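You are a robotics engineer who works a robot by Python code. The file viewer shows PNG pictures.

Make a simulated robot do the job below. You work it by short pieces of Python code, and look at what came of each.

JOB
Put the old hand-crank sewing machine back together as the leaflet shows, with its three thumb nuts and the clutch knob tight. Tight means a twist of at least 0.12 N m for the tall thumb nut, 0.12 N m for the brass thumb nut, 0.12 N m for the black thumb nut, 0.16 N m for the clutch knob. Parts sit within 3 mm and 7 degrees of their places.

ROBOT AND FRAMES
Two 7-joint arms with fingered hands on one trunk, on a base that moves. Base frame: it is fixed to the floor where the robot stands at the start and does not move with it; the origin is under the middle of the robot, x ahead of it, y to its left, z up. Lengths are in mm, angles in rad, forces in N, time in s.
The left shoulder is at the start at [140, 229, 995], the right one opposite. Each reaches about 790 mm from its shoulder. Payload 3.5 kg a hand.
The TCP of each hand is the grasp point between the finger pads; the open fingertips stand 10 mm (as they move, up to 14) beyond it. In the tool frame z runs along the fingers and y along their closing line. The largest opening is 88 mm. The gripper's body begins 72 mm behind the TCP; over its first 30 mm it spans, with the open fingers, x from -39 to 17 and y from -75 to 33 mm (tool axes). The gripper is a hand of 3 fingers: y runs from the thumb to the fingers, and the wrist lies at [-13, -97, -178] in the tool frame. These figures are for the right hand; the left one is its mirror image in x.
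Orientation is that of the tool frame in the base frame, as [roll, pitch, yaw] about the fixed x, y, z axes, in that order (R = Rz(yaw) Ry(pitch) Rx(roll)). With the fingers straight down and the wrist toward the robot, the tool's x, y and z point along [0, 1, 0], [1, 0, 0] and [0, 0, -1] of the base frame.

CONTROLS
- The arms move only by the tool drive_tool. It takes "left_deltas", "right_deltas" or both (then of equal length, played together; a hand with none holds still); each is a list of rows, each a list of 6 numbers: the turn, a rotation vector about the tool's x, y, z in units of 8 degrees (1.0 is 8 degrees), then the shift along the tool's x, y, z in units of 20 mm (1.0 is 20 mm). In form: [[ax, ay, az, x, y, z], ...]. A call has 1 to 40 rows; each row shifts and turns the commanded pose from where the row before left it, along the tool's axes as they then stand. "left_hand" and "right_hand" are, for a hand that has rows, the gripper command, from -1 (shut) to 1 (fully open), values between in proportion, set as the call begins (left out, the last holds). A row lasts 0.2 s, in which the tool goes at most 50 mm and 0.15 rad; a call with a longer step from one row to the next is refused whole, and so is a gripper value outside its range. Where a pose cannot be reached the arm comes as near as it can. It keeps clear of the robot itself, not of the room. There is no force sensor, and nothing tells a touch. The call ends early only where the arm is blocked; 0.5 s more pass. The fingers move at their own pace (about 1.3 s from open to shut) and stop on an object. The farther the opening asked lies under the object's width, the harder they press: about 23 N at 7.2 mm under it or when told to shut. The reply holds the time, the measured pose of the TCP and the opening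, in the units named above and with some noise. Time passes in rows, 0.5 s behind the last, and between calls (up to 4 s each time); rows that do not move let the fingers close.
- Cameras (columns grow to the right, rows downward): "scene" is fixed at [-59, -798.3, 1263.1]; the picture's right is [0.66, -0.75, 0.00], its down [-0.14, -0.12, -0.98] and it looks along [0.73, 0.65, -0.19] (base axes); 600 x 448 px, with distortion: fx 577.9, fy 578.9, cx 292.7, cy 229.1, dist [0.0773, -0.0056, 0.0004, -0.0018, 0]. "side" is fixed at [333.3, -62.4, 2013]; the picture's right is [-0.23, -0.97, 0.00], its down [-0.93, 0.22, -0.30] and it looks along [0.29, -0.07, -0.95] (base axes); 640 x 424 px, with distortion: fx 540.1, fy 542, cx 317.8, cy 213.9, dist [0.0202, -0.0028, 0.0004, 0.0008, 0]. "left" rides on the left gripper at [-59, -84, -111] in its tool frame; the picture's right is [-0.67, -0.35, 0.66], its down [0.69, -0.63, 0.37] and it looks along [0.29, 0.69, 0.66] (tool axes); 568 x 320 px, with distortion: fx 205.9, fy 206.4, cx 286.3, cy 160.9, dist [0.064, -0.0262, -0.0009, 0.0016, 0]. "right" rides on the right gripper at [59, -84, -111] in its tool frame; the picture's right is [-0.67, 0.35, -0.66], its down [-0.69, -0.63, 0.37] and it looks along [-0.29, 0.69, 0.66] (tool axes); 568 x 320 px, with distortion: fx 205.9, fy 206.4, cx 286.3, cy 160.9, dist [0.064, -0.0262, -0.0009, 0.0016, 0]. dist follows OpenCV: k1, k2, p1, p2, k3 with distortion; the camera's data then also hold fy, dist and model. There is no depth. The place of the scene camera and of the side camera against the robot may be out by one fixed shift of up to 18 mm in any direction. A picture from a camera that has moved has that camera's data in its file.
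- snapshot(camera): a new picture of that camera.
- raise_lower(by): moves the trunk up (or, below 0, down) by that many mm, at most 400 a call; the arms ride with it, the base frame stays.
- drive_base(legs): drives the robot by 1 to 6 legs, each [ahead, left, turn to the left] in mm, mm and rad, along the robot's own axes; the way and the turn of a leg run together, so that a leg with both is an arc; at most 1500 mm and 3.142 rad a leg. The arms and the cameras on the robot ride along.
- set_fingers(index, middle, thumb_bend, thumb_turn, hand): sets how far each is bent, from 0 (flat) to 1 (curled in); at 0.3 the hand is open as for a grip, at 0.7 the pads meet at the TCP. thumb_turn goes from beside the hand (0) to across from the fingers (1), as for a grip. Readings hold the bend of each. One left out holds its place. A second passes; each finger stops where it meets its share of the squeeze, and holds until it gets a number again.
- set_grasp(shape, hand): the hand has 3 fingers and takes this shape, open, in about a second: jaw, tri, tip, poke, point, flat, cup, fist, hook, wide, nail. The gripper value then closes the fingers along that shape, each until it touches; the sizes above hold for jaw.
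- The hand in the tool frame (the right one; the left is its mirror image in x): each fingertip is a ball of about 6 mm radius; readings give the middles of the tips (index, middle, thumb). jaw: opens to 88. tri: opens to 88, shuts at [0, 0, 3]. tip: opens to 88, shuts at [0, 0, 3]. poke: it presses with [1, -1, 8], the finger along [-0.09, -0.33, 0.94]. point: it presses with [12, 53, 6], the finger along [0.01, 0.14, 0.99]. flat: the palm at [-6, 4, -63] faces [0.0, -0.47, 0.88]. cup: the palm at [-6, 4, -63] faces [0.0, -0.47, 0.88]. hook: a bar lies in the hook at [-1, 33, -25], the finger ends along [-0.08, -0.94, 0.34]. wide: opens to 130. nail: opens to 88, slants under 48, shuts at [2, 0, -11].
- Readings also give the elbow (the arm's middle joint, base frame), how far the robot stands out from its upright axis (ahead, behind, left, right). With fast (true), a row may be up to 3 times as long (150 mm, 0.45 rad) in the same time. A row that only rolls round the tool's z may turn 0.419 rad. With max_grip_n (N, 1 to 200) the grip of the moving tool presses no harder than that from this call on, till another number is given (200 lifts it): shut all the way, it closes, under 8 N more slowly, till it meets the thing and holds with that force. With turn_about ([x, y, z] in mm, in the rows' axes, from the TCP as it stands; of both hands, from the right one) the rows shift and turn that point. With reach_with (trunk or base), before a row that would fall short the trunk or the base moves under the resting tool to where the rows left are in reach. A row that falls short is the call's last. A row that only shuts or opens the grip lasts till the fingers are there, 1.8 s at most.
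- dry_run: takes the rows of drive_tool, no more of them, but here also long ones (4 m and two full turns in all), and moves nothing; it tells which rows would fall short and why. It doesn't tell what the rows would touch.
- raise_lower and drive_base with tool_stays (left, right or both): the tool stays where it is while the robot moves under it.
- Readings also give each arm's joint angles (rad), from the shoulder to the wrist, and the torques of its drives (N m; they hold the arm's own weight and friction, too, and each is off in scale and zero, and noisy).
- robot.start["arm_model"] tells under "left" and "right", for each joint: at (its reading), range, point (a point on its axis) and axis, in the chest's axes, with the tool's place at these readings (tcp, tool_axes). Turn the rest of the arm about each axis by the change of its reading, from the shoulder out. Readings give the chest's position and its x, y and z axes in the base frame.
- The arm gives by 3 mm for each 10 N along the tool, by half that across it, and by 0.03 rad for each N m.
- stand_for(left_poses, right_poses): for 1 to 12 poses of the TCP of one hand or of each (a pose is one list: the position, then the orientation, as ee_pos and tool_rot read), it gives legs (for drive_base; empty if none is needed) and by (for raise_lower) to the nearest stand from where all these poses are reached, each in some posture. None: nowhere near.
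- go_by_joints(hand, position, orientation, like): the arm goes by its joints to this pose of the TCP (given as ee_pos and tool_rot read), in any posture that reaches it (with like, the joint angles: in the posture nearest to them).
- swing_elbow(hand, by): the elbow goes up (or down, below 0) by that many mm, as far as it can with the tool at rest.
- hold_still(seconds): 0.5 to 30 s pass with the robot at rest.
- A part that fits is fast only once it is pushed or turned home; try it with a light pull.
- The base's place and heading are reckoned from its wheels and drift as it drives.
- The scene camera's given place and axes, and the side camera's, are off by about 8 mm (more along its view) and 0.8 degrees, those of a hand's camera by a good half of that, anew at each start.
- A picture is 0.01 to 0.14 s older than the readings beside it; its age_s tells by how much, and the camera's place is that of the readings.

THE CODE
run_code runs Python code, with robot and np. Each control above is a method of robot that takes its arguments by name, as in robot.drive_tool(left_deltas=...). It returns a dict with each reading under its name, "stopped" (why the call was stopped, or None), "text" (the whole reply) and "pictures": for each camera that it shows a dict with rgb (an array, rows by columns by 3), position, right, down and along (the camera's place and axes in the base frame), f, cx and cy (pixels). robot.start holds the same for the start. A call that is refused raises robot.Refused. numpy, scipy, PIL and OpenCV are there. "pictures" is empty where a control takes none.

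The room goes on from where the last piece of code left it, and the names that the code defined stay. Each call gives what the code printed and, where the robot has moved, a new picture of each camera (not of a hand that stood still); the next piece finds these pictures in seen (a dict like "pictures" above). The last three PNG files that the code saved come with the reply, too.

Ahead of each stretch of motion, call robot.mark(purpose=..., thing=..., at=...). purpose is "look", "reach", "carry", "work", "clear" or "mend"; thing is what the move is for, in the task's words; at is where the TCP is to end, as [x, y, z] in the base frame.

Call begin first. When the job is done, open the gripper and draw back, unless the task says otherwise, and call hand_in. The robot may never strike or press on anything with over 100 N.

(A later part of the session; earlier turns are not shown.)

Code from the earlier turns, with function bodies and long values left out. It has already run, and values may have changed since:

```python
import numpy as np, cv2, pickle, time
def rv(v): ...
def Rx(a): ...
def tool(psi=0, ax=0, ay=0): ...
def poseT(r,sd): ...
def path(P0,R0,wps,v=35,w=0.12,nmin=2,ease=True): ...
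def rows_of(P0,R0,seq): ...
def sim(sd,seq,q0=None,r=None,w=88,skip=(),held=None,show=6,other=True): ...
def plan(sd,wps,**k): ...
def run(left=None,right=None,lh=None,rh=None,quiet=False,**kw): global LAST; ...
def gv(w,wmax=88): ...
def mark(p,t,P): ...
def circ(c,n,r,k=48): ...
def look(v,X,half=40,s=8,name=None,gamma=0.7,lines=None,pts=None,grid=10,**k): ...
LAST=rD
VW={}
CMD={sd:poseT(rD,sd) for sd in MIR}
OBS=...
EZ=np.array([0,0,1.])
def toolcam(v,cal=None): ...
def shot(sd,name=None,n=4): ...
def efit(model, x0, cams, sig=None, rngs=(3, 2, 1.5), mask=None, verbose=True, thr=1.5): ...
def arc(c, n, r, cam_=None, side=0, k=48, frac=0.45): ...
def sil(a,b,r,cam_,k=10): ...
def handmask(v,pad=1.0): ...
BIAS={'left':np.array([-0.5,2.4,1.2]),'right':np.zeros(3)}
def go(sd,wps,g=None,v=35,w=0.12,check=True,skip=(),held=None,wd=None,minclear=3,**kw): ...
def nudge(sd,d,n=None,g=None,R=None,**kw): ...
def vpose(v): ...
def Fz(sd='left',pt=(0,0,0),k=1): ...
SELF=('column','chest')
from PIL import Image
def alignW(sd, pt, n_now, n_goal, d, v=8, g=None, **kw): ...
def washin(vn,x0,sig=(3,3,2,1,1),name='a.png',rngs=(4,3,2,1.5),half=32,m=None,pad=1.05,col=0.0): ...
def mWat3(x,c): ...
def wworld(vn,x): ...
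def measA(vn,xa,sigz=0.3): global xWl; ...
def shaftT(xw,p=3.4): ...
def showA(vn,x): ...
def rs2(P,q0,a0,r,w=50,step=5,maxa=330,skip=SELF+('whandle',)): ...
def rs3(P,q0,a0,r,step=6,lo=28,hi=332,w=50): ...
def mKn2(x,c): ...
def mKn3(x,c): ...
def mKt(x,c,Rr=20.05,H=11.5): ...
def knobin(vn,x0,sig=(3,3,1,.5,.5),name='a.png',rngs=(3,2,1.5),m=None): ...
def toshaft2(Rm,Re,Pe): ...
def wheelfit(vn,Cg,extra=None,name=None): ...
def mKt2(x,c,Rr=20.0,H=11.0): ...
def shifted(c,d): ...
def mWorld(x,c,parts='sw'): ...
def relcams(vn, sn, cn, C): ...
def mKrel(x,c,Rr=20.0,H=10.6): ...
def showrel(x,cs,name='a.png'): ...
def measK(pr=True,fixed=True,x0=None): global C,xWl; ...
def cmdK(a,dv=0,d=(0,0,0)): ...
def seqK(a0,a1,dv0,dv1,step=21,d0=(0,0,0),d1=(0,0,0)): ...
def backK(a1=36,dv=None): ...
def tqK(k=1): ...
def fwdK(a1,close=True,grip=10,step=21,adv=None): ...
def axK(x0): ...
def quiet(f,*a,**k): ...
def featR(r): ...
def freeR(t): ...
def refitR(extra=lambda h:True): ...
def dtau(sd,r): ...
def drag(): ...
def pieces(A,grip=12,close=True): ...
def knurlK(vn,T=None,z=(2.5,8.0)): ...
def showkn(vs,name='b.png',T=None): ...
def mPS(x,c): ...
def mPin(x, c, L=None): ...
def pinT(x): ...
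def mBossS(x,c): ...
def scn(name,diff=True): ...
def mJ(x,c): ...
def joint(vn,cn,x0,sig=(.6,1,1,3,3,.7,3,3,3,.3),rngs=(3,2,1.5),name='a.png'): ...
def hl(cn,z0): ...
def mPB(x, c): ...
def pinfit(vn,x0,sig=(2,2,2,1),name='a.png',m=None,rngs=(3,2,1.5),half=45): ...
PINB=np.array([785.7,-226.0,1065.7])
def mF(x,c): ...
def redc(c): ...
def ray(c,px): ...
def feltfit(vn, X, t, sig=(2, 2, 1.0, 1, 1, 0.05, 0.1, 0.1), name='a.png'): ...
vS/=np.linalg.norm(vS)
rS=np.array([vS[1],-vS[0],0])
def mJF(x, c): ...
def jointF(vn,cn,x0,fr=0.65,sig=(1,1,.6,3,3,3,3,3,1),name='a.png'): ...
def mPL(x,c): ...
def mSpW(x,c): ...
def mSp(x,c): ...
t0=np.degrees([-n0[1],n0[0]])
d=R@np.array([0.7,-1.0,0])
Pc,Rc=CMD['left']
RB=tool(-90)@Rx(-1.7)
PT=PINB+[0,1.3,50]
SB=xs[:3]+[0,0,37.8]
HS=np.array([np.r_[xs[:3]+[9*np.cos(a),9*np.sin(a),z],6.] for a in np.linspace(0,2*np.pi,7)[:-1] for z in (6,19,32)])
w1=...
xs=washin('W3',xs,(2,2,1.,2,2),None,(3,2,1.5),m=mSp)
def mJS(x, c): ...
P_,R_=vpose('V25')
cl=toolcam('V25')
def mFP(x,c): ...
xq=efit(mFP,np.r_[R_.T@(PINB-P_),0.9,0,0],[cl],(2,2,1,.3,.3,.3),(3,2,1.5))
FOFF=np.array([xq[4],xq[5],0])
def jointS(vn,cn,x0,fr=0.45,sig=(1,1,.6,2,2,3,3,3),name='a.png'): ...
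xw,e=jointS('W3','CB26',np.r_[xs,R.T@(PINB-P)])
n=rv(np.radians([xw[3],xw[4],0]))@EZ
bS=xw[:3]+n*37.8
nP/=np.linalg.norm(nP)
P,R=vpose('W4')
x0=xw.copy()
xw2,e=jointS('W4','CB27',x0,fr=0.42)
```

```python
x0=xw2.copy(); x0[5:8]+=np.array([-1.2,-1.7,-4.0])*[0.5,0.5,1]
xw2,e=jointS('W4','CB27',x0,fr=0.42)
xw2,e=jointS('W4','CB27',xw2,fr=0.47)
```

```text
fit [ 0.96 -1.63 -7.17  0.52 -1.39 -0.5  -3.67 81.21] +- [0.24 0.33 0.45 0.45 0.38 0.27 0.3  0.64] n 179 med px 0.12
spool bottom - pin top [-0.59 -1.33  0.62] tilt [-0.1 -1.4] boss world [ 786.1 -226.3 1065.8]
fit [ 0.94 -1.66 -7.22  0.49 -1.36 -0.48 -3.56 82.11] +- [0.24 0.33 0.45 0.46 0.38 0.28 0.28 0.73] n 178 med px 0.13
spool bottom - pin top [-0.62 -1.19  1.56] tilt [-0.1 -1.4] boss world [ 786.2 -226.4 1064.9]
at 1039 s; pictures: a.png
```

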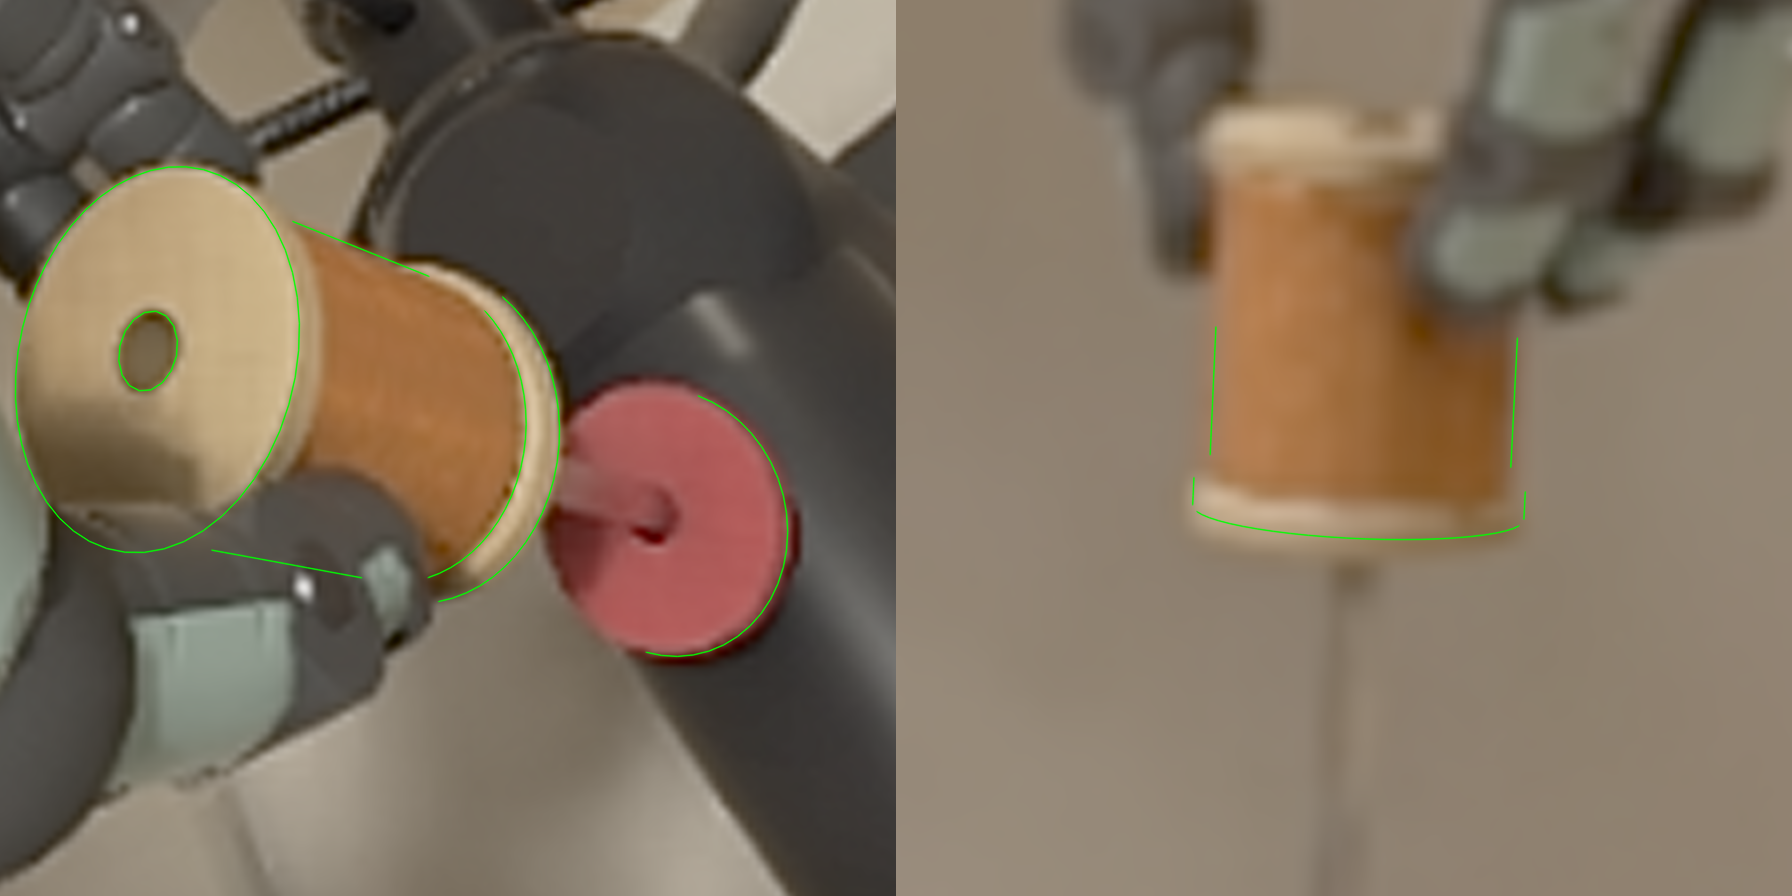

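```python
Pc,Rc=CMD['left']
r=quiet(run,left=[(Pc+np.array(d),Rc) for d in ([0.5,1.1,0],[0.5,1.1,-1.2],[0.5,1.1,-3],[0.5,1.0,-5],[0.5,0.9,-7])],lh=-1,max_grip_n=6)
shot('left','W5',n=12); shot('scene','CB28',n=16); print(Fz('left'),LAST['left_fingertips'])
P,R=vpose('W5'); x0=xw2.copy(); x0[5:8]+=R.T@np.array([-0.5,-0.9,7.7])
xw3,e=jointS('W5','CB28',x0,fr=0.45)
```

```text
left P [ 786.7 -226.8 1141. ] err [ 0.5 -5.3  0.6] rot [ 0.2  0.2 -0.3] w 22.5 q [ 1.94  0.75 -0.87  1.47 -1.71  1.68  2.37] elb [ 695.  105. 1177.] stop None
W5 ee-cmd [ 0.5 -5.3  0.6] cam-cmd [-0.2 -5.1  1. ] rot [ 0.36  0.21 -0.44]
[0.3 0.6 0.2] [[-4.8, 16.5, 2.8], [8.9, 15.3, 2.6], [-1.2, -20.0, 1.8]]
fit [ 0.9  -1.65 -7.24  0.47 -1.29 -1.13 -3.03 76.78] +- [0.23 0.33 0.45 0.46 0.38 0.31 0.33 0.66] n 176 med px 0.13
spool bottom - pin top [ 0.24 -0.87 -3.74] tilt [-0.1 -1.4] boss world [ 786.8 -226.3 1064.4]
at 1040 s; pictures: scene, left, side, a.png
```

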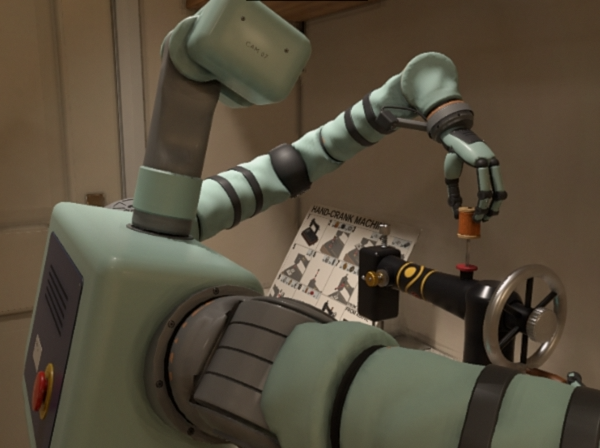

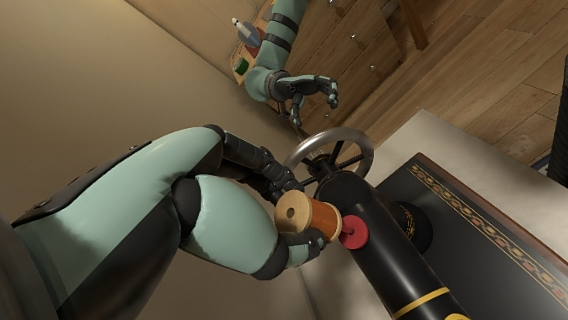

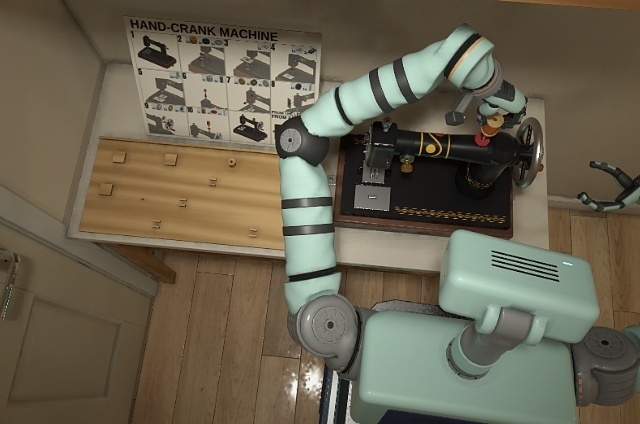

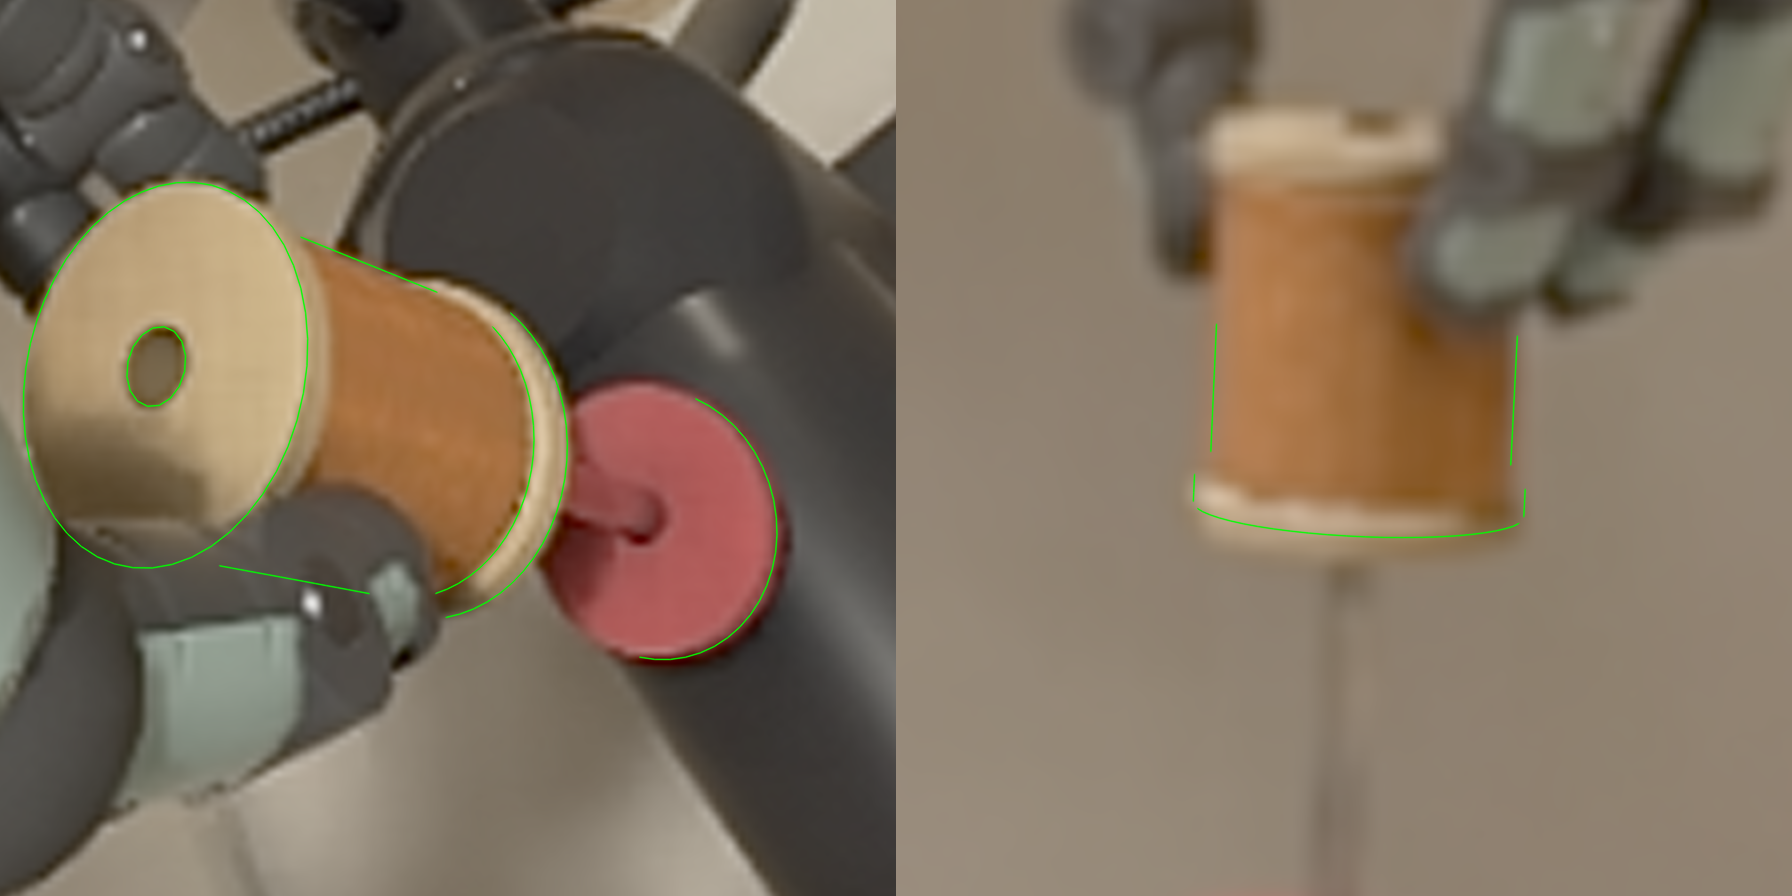

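```python
Pc,Rc=CMD['left']; d=np.array([-0.4,-0.5,-40.0])
r=quiet(run,left=path(Pc,Rc,[(Pc+d,Rc)],v=7),lh=-1,max_grip_n=6)
F=Fz('left'); print(F,LAST['left_fingertips'])
if F[2]<1.5:
    r=quiet(nudge,'left',[0,0,-3.2],n=2,g=-1,max_grip_n=6); print(Fz('left'),LAST['left_fingertips'])
shot('left','W6',n=12); shot('scene','CB29',n=16)
a=look(toolcam('W6'),np.array([0,0,10.]),48,9,grid=0,gamma=0.6)
b=look(scn('CB29'),np.array([0,0,20.]),31,14,grid=0,gamma=0.5,lines=[arc([0,0,2.4],EZ,15,scn('CB29'),1)])
Image.fromarray(np.hstack([a,b[:864]])).save('a.png')
```

```text
left P [ 784.4 -225.2 1101.5] err [-1.3 -3.1  1.1] rot [ 0.2  0.1 -0.4] w 22.5 q [ 1.84  0.77 -0.87  1.57 -1.74  1.61  2.42] elb [ 699.  120. 1151.] stop None
[ 0.1 -2.2  0.3] [[-4.8, 16.5, 2.8], [8.9, 15.3, 2.6], [-1.2, -20.0, 1.8]]
left P [ 784.4 -226.  1100.3] err [-1.4 -4.   3.1] rot [ 0.2  0.1 -0.4] w 22.8 q [ 1.84  0.76 -0.87  1.58 -1.74  1.6   2.43] elb [ 700.  120. 1147.] stop None
[ 0.6 -0.7  3.4] [[-4.8, 16.5, 2.8], [10.5, 15.7, 3.2], [-1.2, -20.0, 1.8]]
W6 ee-cmd [-1.4 -4.   3.1] cam-cmd [-1.5 -0.9  2.6] rot [ 0.23  0.21 -0.27]
at 1042 s; pictures: scene, left, side, a.png
```

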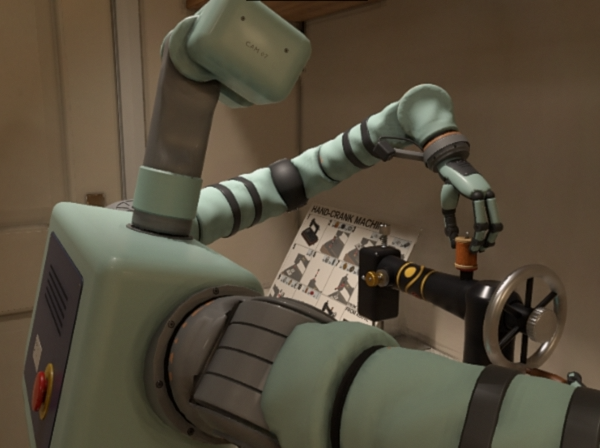

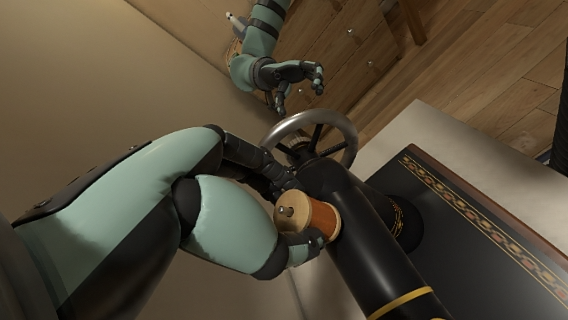

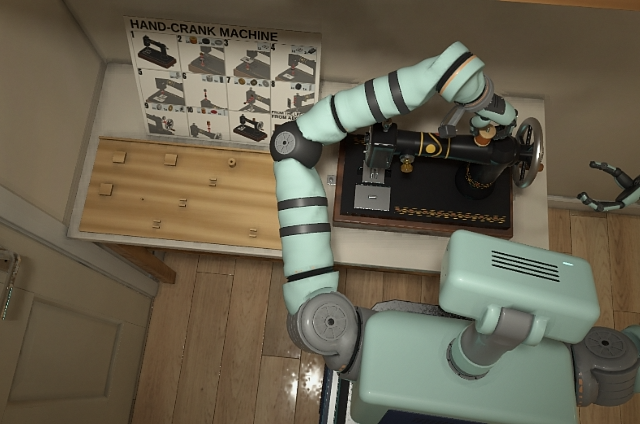

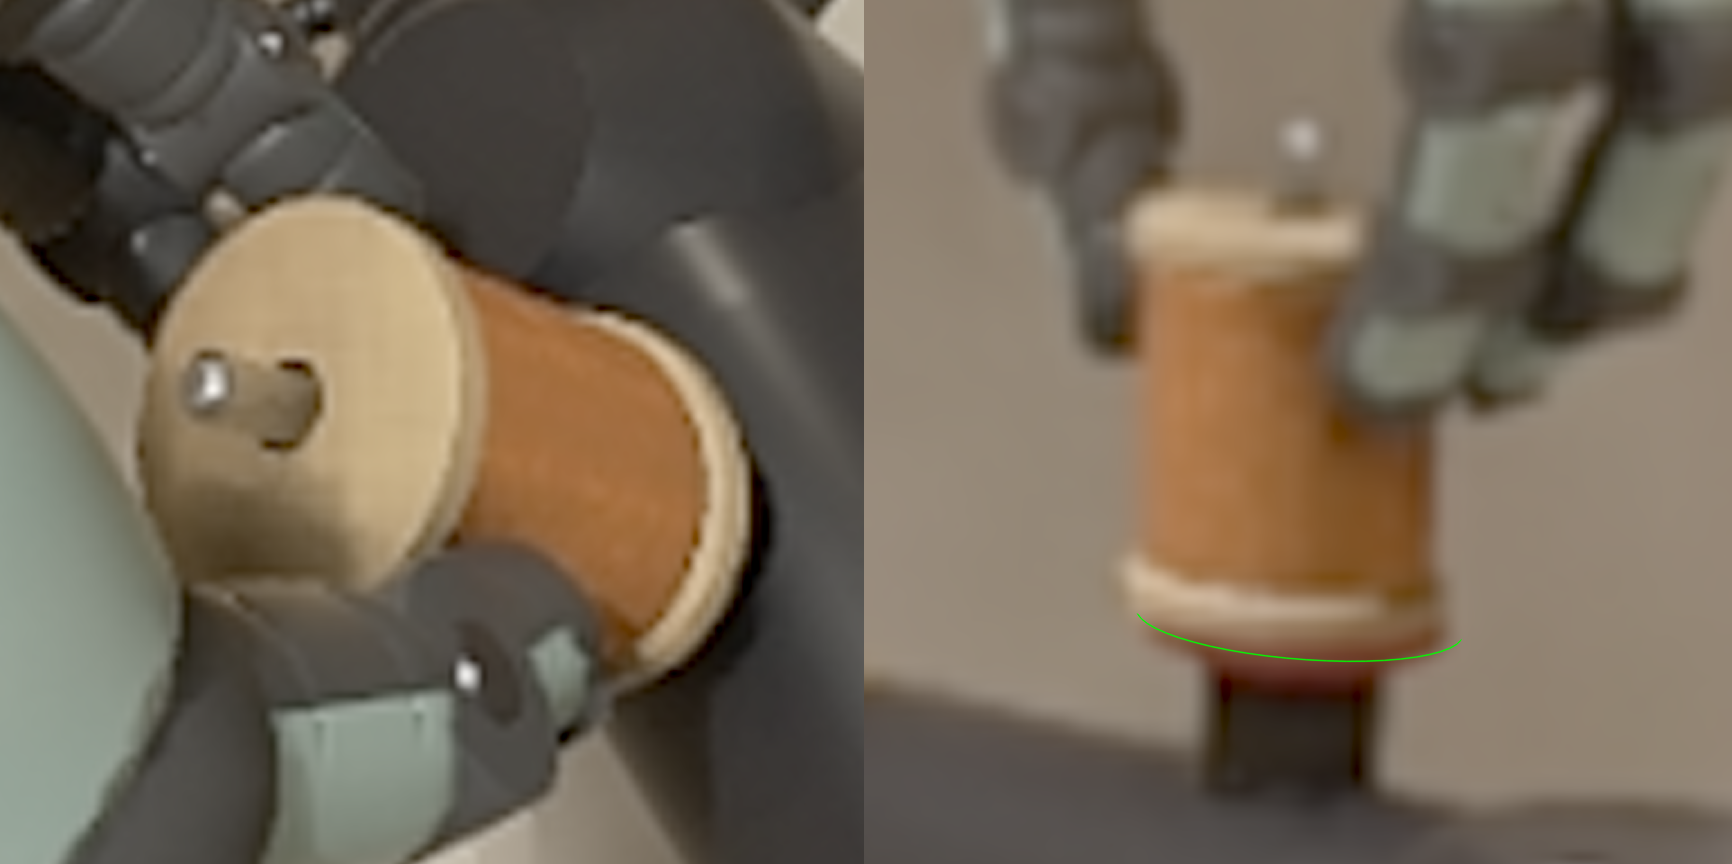

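```python
P0,R0=CMD['left']
print(P0,BIAS['left'],poseT(LAST,'left')[0])
# check the way out first
wps=[(P0+BIAS['left']+[0,0,50],R0),(np.array([755,-150,1175.]),R0),(np.array([690,20,1180.]),R0)]
s_=plan('left',[(np.array(P,float)-BIAS['left'],R) for P,R in wps],v=35,w=0.12)
q,wo,Q=sim('left',[(P+BIAS['left'],R) for P,R in s_],w=46,skip=tuple(SELF),held=None,show=6)
print(q); print(len(s_))
print(robot.dry_run(left_deltas=rows_of(*CMD['left'],s_)[:40])['text'])
```

```text
[ 785.78 -222.06 1097.2 ] [-2.  -3.4 -0.4] [ 784.42 -226.03 1100.3 ]
left 11 rows ikerr 0.0 q [ 1.64  1.52 -0.54  1.86 -1.36  1.94  2.07] elbow [ 562.  300. 1173.] | tips/spin 19@0, fingers/spin 20@0, tips/boss 44@0, fingers/wheel 49@0, fingers/boss 51@0, tips/pillar 53@0
[ 1.64  1.52 -0.54  1.86 -1.36  1.94  2.07]
11
every row is in reach
left fingertips at the last pose, as now bent (base frame): [[650.0, -220.0, 1178.0], [664.0, -224.0, 1179.0], [666.0, -187.0, 1178.0]]
at 1042 s; pictures: scene, side
```

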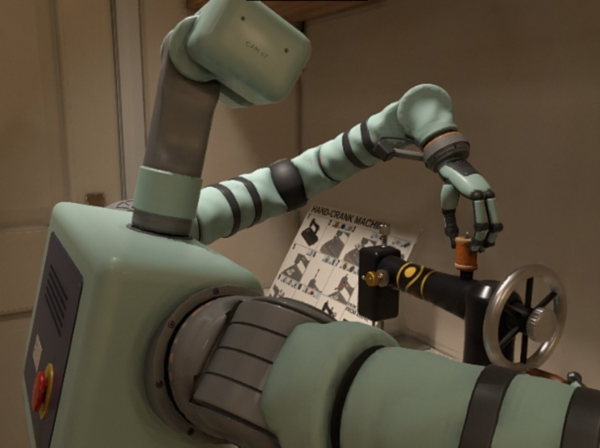

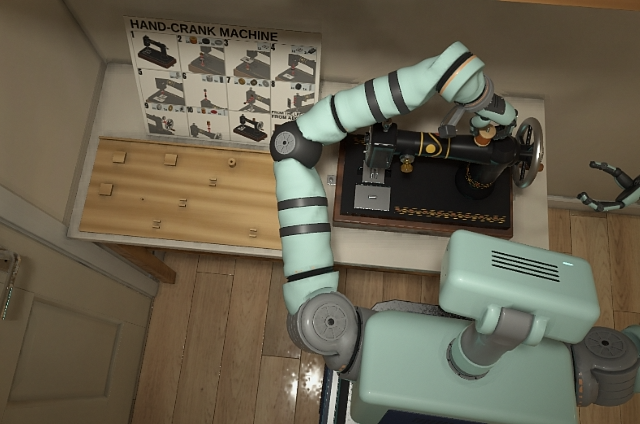

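```python
P0,R0=CMD['left']
end=np.array([690,20,1180.])
mark('clear','spool',end)
r=run(left=[(P0+[0,0,0.3],R0),(P0+[0,0,0.6],R0),(P0+[0,0,0.9],R0)],lh=gv(48),max_grip_n=30)
print(r['left_width'])
if r['left_width']>40 and not r['stopped']:
    P1,_=CMD['left']
    up=[(P1+[0,0,d],R0) for d in (6,20,40)]
    rest=path(P1+[0,0,40],R0,[(P1+[-2,3,58],R0),(np.array([755,-150,1178.])-BIAS['left'],R0),(end-BIAS['left'],R0)],v=35,ease=False)
    # ease the end
    Pe=rest[-1][0]; Pp=rest[-2][0]
    rest=rest[:-1]+[(Pp+0.7*(Pe-Pp),R0),(Pe,R0)]
    r=run(left=up+rest)
```

```text
NOTE ["left joints allow a turn about the tool's z of: [1.396, -0.698]"]
left P [ 783.2 -225.3 1099. ] err [-2.6 -3.2  0.9] rot [ 0.4  0.2 -0.4] w 47.0 q [ 1.83  0.76 -0.87  1.58 -1.74  1.6   2.43] elb [ 700.  121. 1150.] stop None
47.0
NOTE ["left joints allow a turn about the tool's z of: [1.222, -0.873]"]
left P [ 694.9   18.7 1181.7] err [ 2.9 -4.7  1.3] rot [ 0.2  0.1 -0.3] w 47.0 q [ 1.68  1.51 -0.56  1.84 -1.36  1.95  2.06] elb [ 565.  298. 1175.] stop None
at 1047 s; pictures: scene, left, side
```

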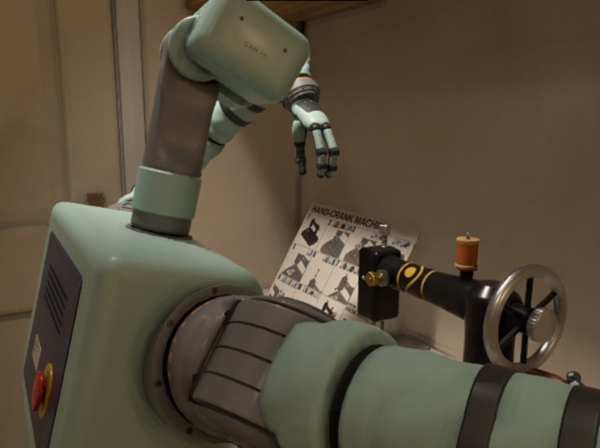

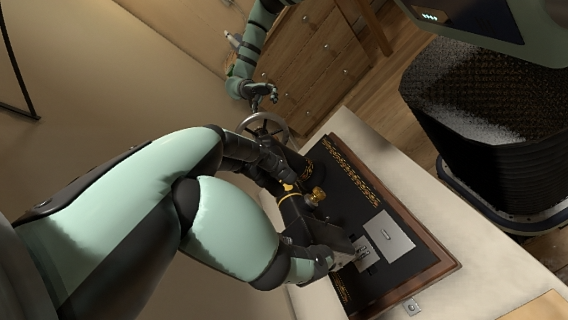

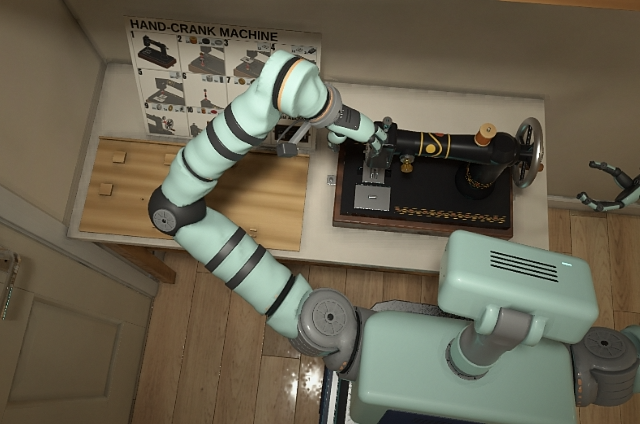

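```python
from PIL import Image
vs=shot('scene','fin_sc',8); vd=shot('side','fin_sd',8); vl=shot('left','fin_l',8)
def crop(v,x0,y0,x1,y1,s,g=0.7):
    im=255*(np.clip(v['f32'],0,255)/255)**g
    return Image.fromarray(im[y0:y1,x0:x1].astype(np.uint8)).resize(((x1-x0)*s,(y1-y0)*s),Image.BICUBIC)
crop(vs,340,205,600,400,6).save('a.png')
crop(vd,315,100,560,245,7).save('b.png')
crop(vl,225,100,475,320,6).save('c.png')
print(hl('fin_sc',49))
```

```text
fin_l ee-cmd [ 2.9 -4.7  1.3] cam-cmd [ 1.7 -2.5  1.5] rot [ 0.34  0.22 -0.39]
(np.float64(49.52), np.float64(-2.16), 103)
at 1047 s; pictures: a.png, b.png, c.png
```

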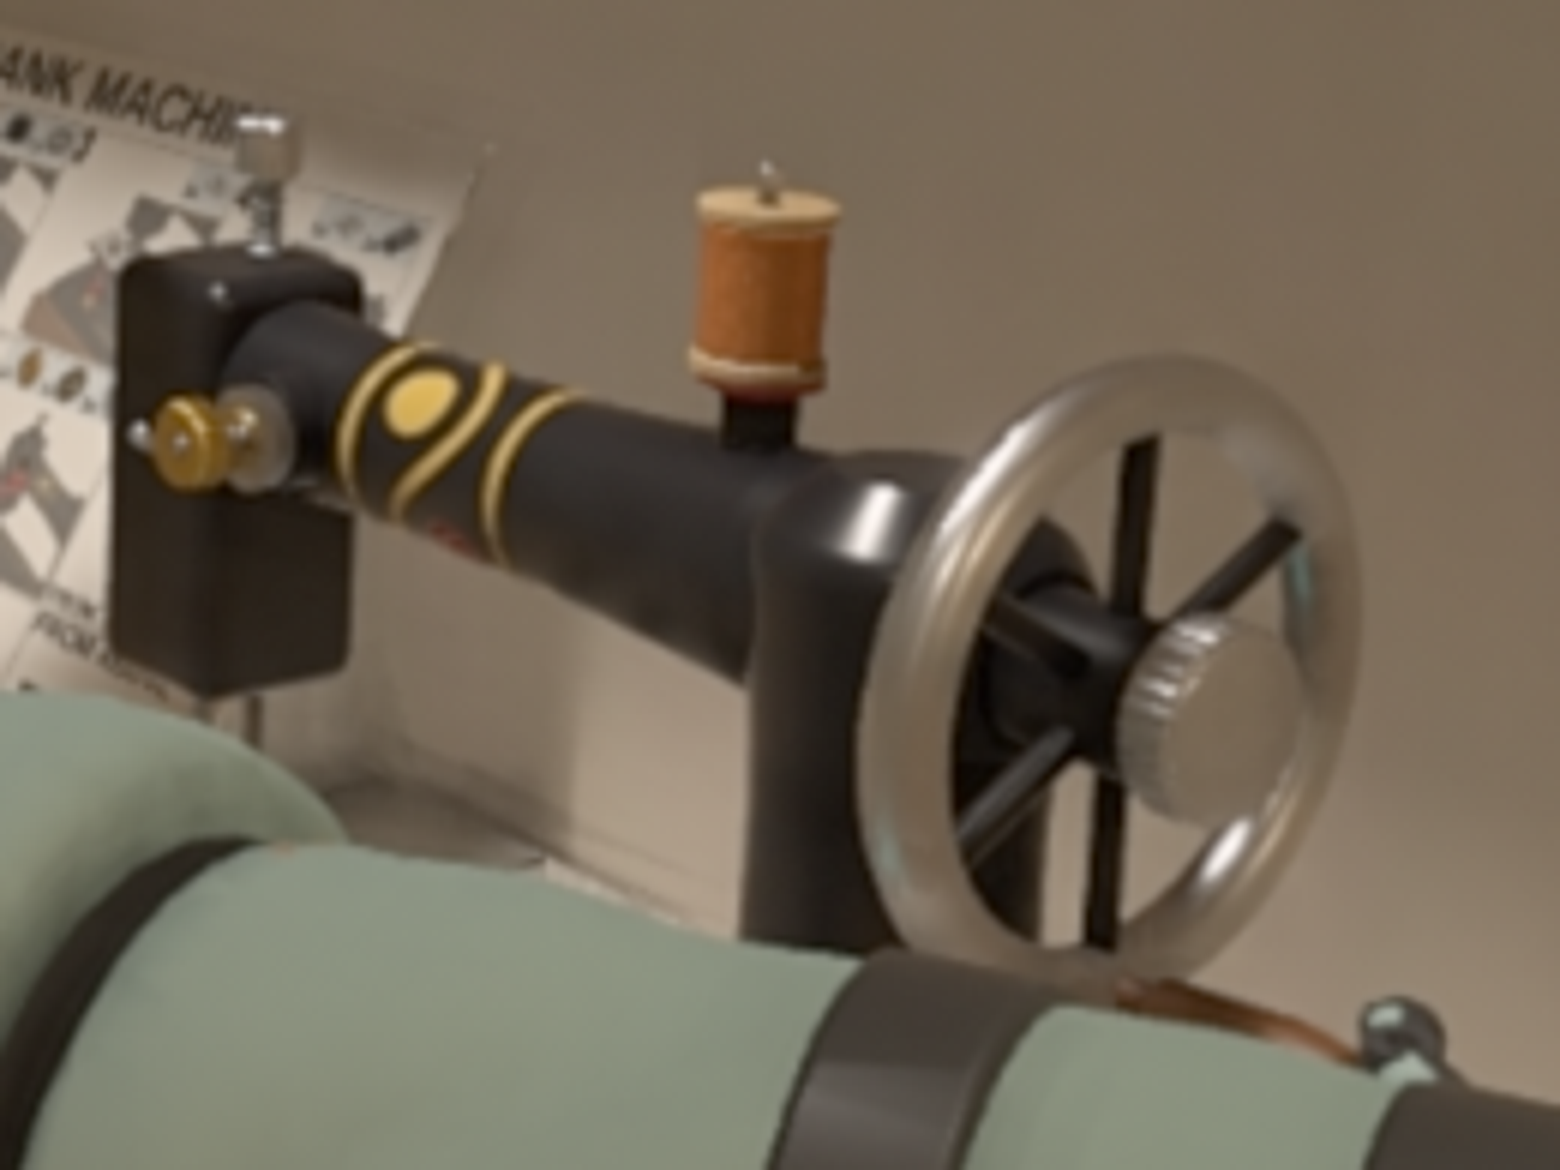

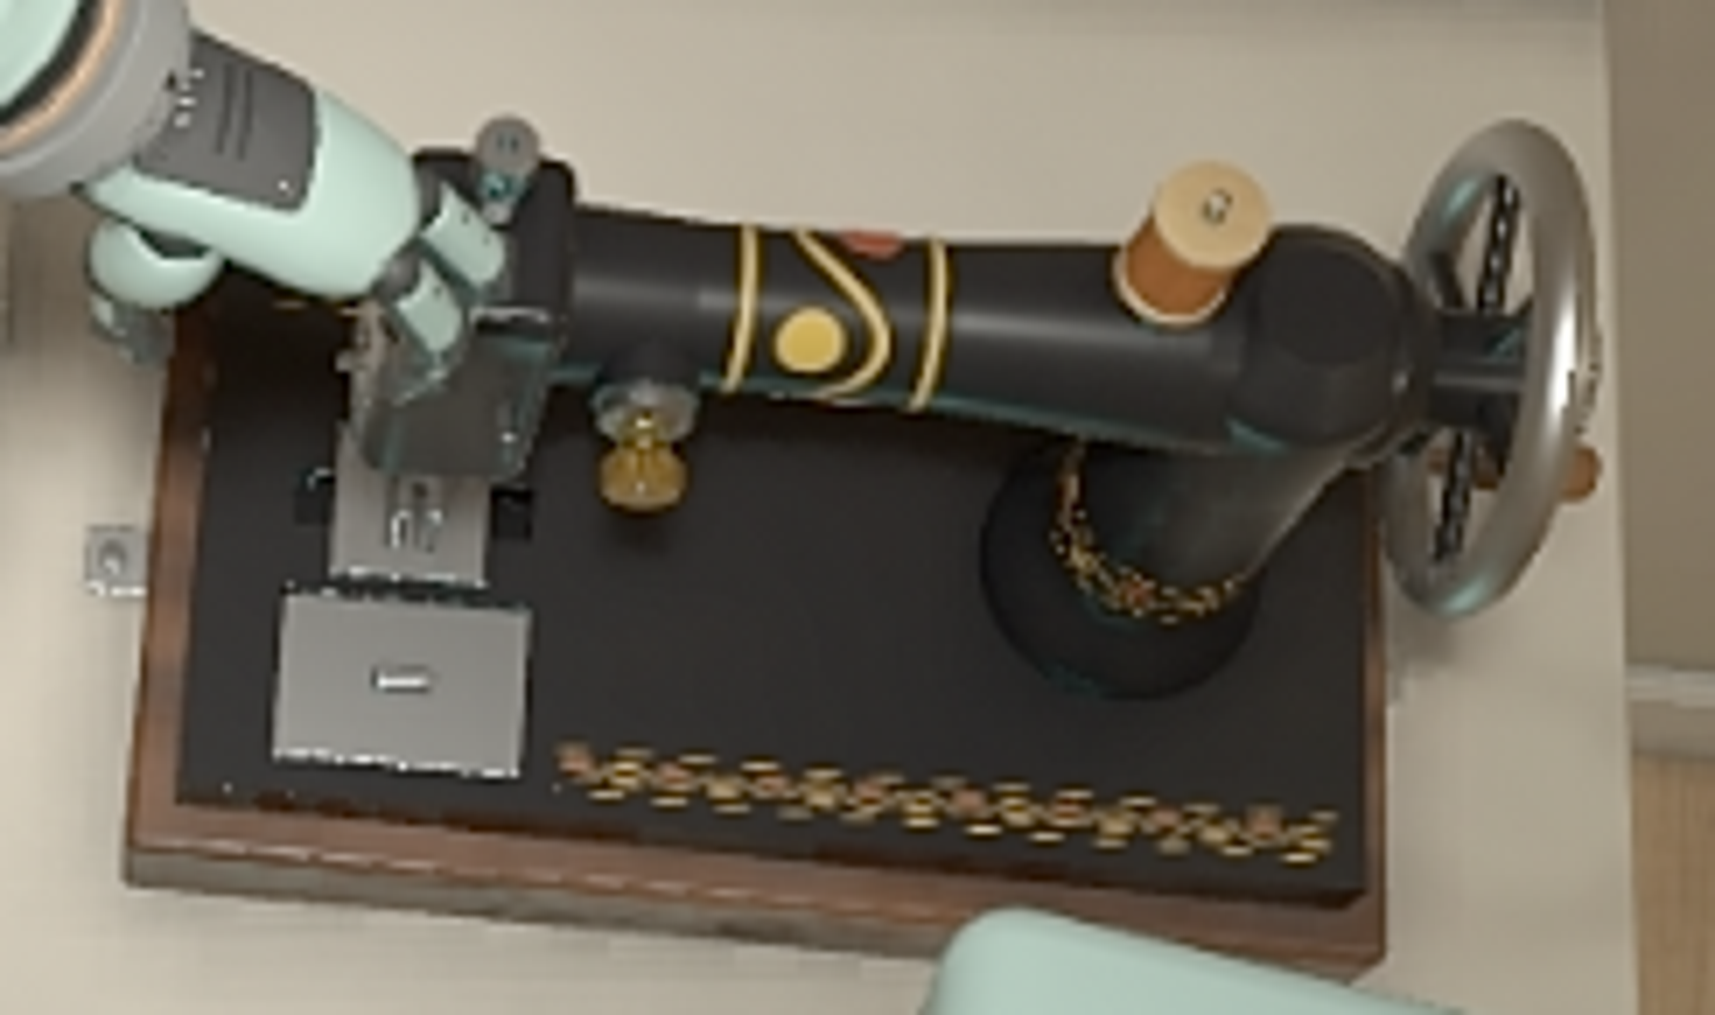

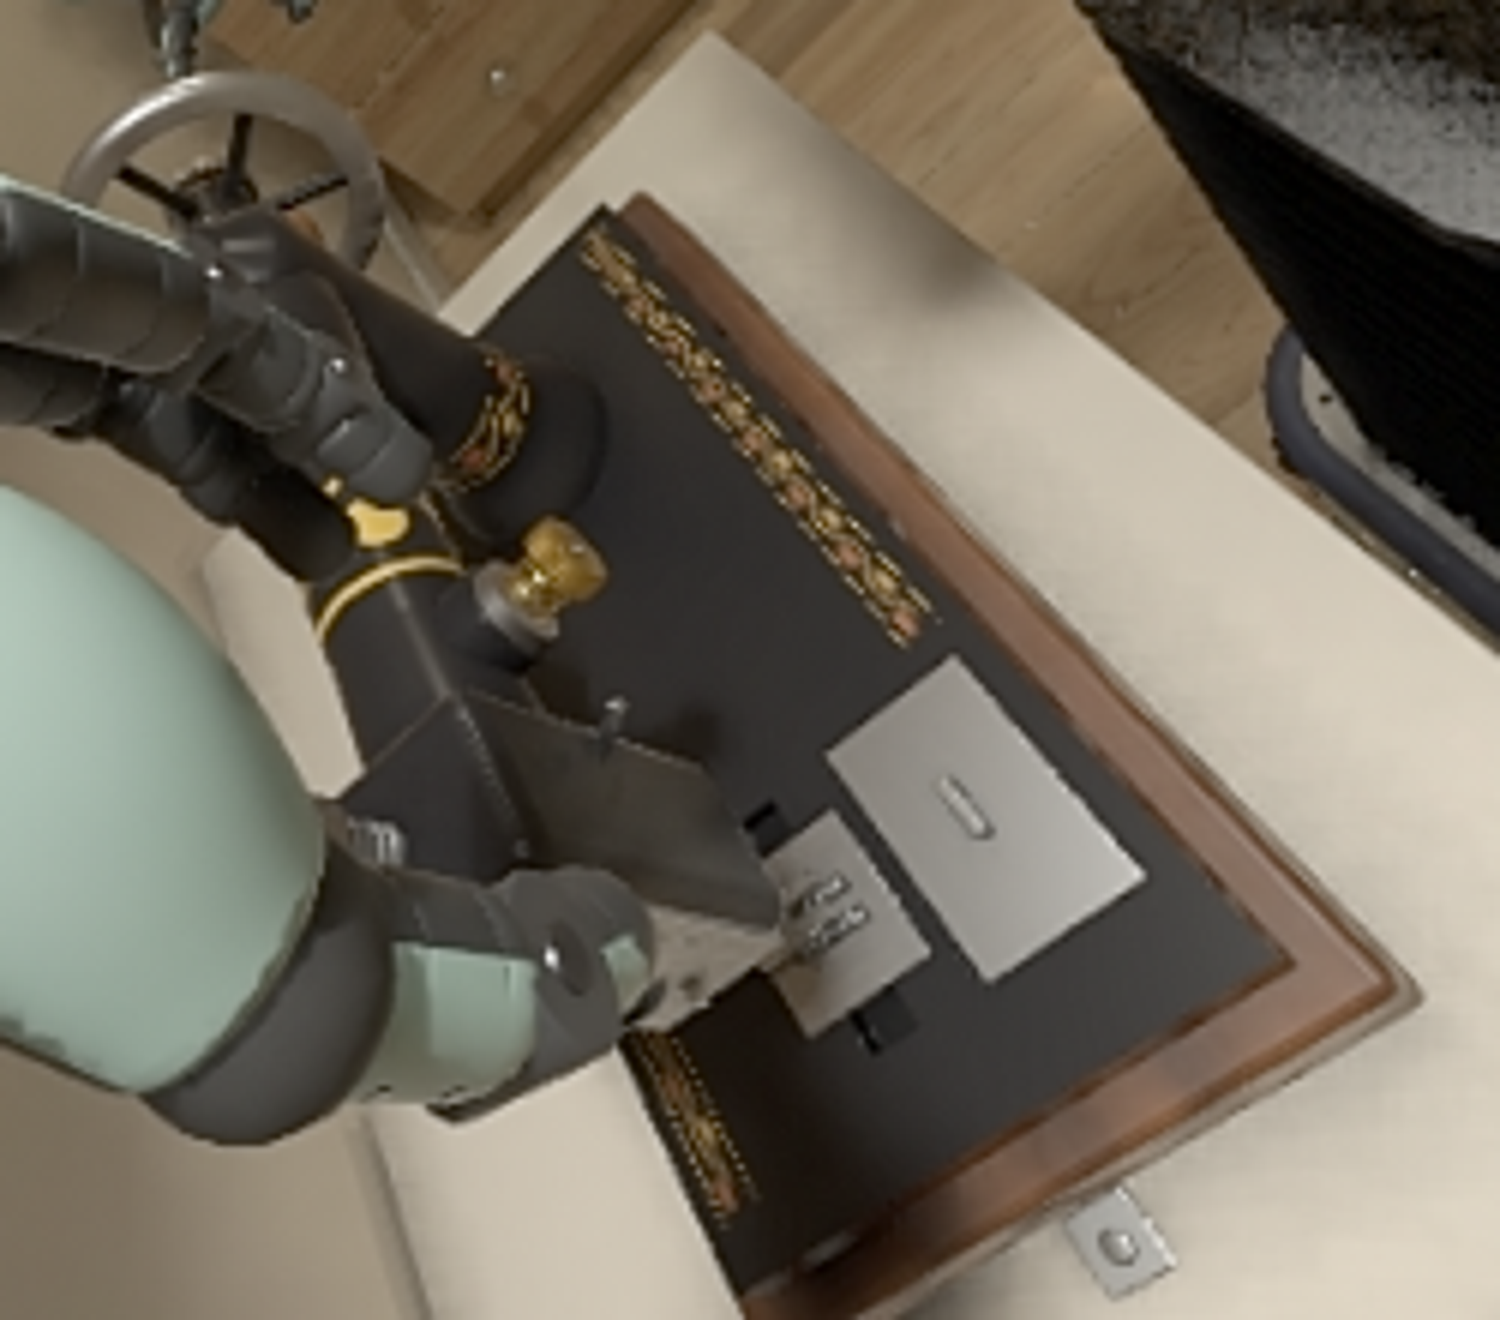

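```python
names=[k for k,v in VW.items() if v['sd']=='side']
print(len(names),names[:12],names[-12:])
v0=VW[names[0]]
crop(v0,115,10,335,155,8,g=0.9).save('a.png')
crop(v0,70,125,335,260,7,g=0.9).save('b.png')
crop(VW[names[-2]],70,125,335,260,7,g=0.9).save('c.png')
```

```text
36 ['S0', 'S1', 'S2', 'S3', 'S4', 'S5', 'S6', 'S7', 'S8', 'F1side', 'F2side', 'F3side'] ['S20', 'S21', 'S22', 'S23', 'S24', 'S25', 'S26', 'S27', 'S28', 'SB1', 'SF1', 'fin_sd']
at 1047 s; pictures: a.png, b.png, c.png
```

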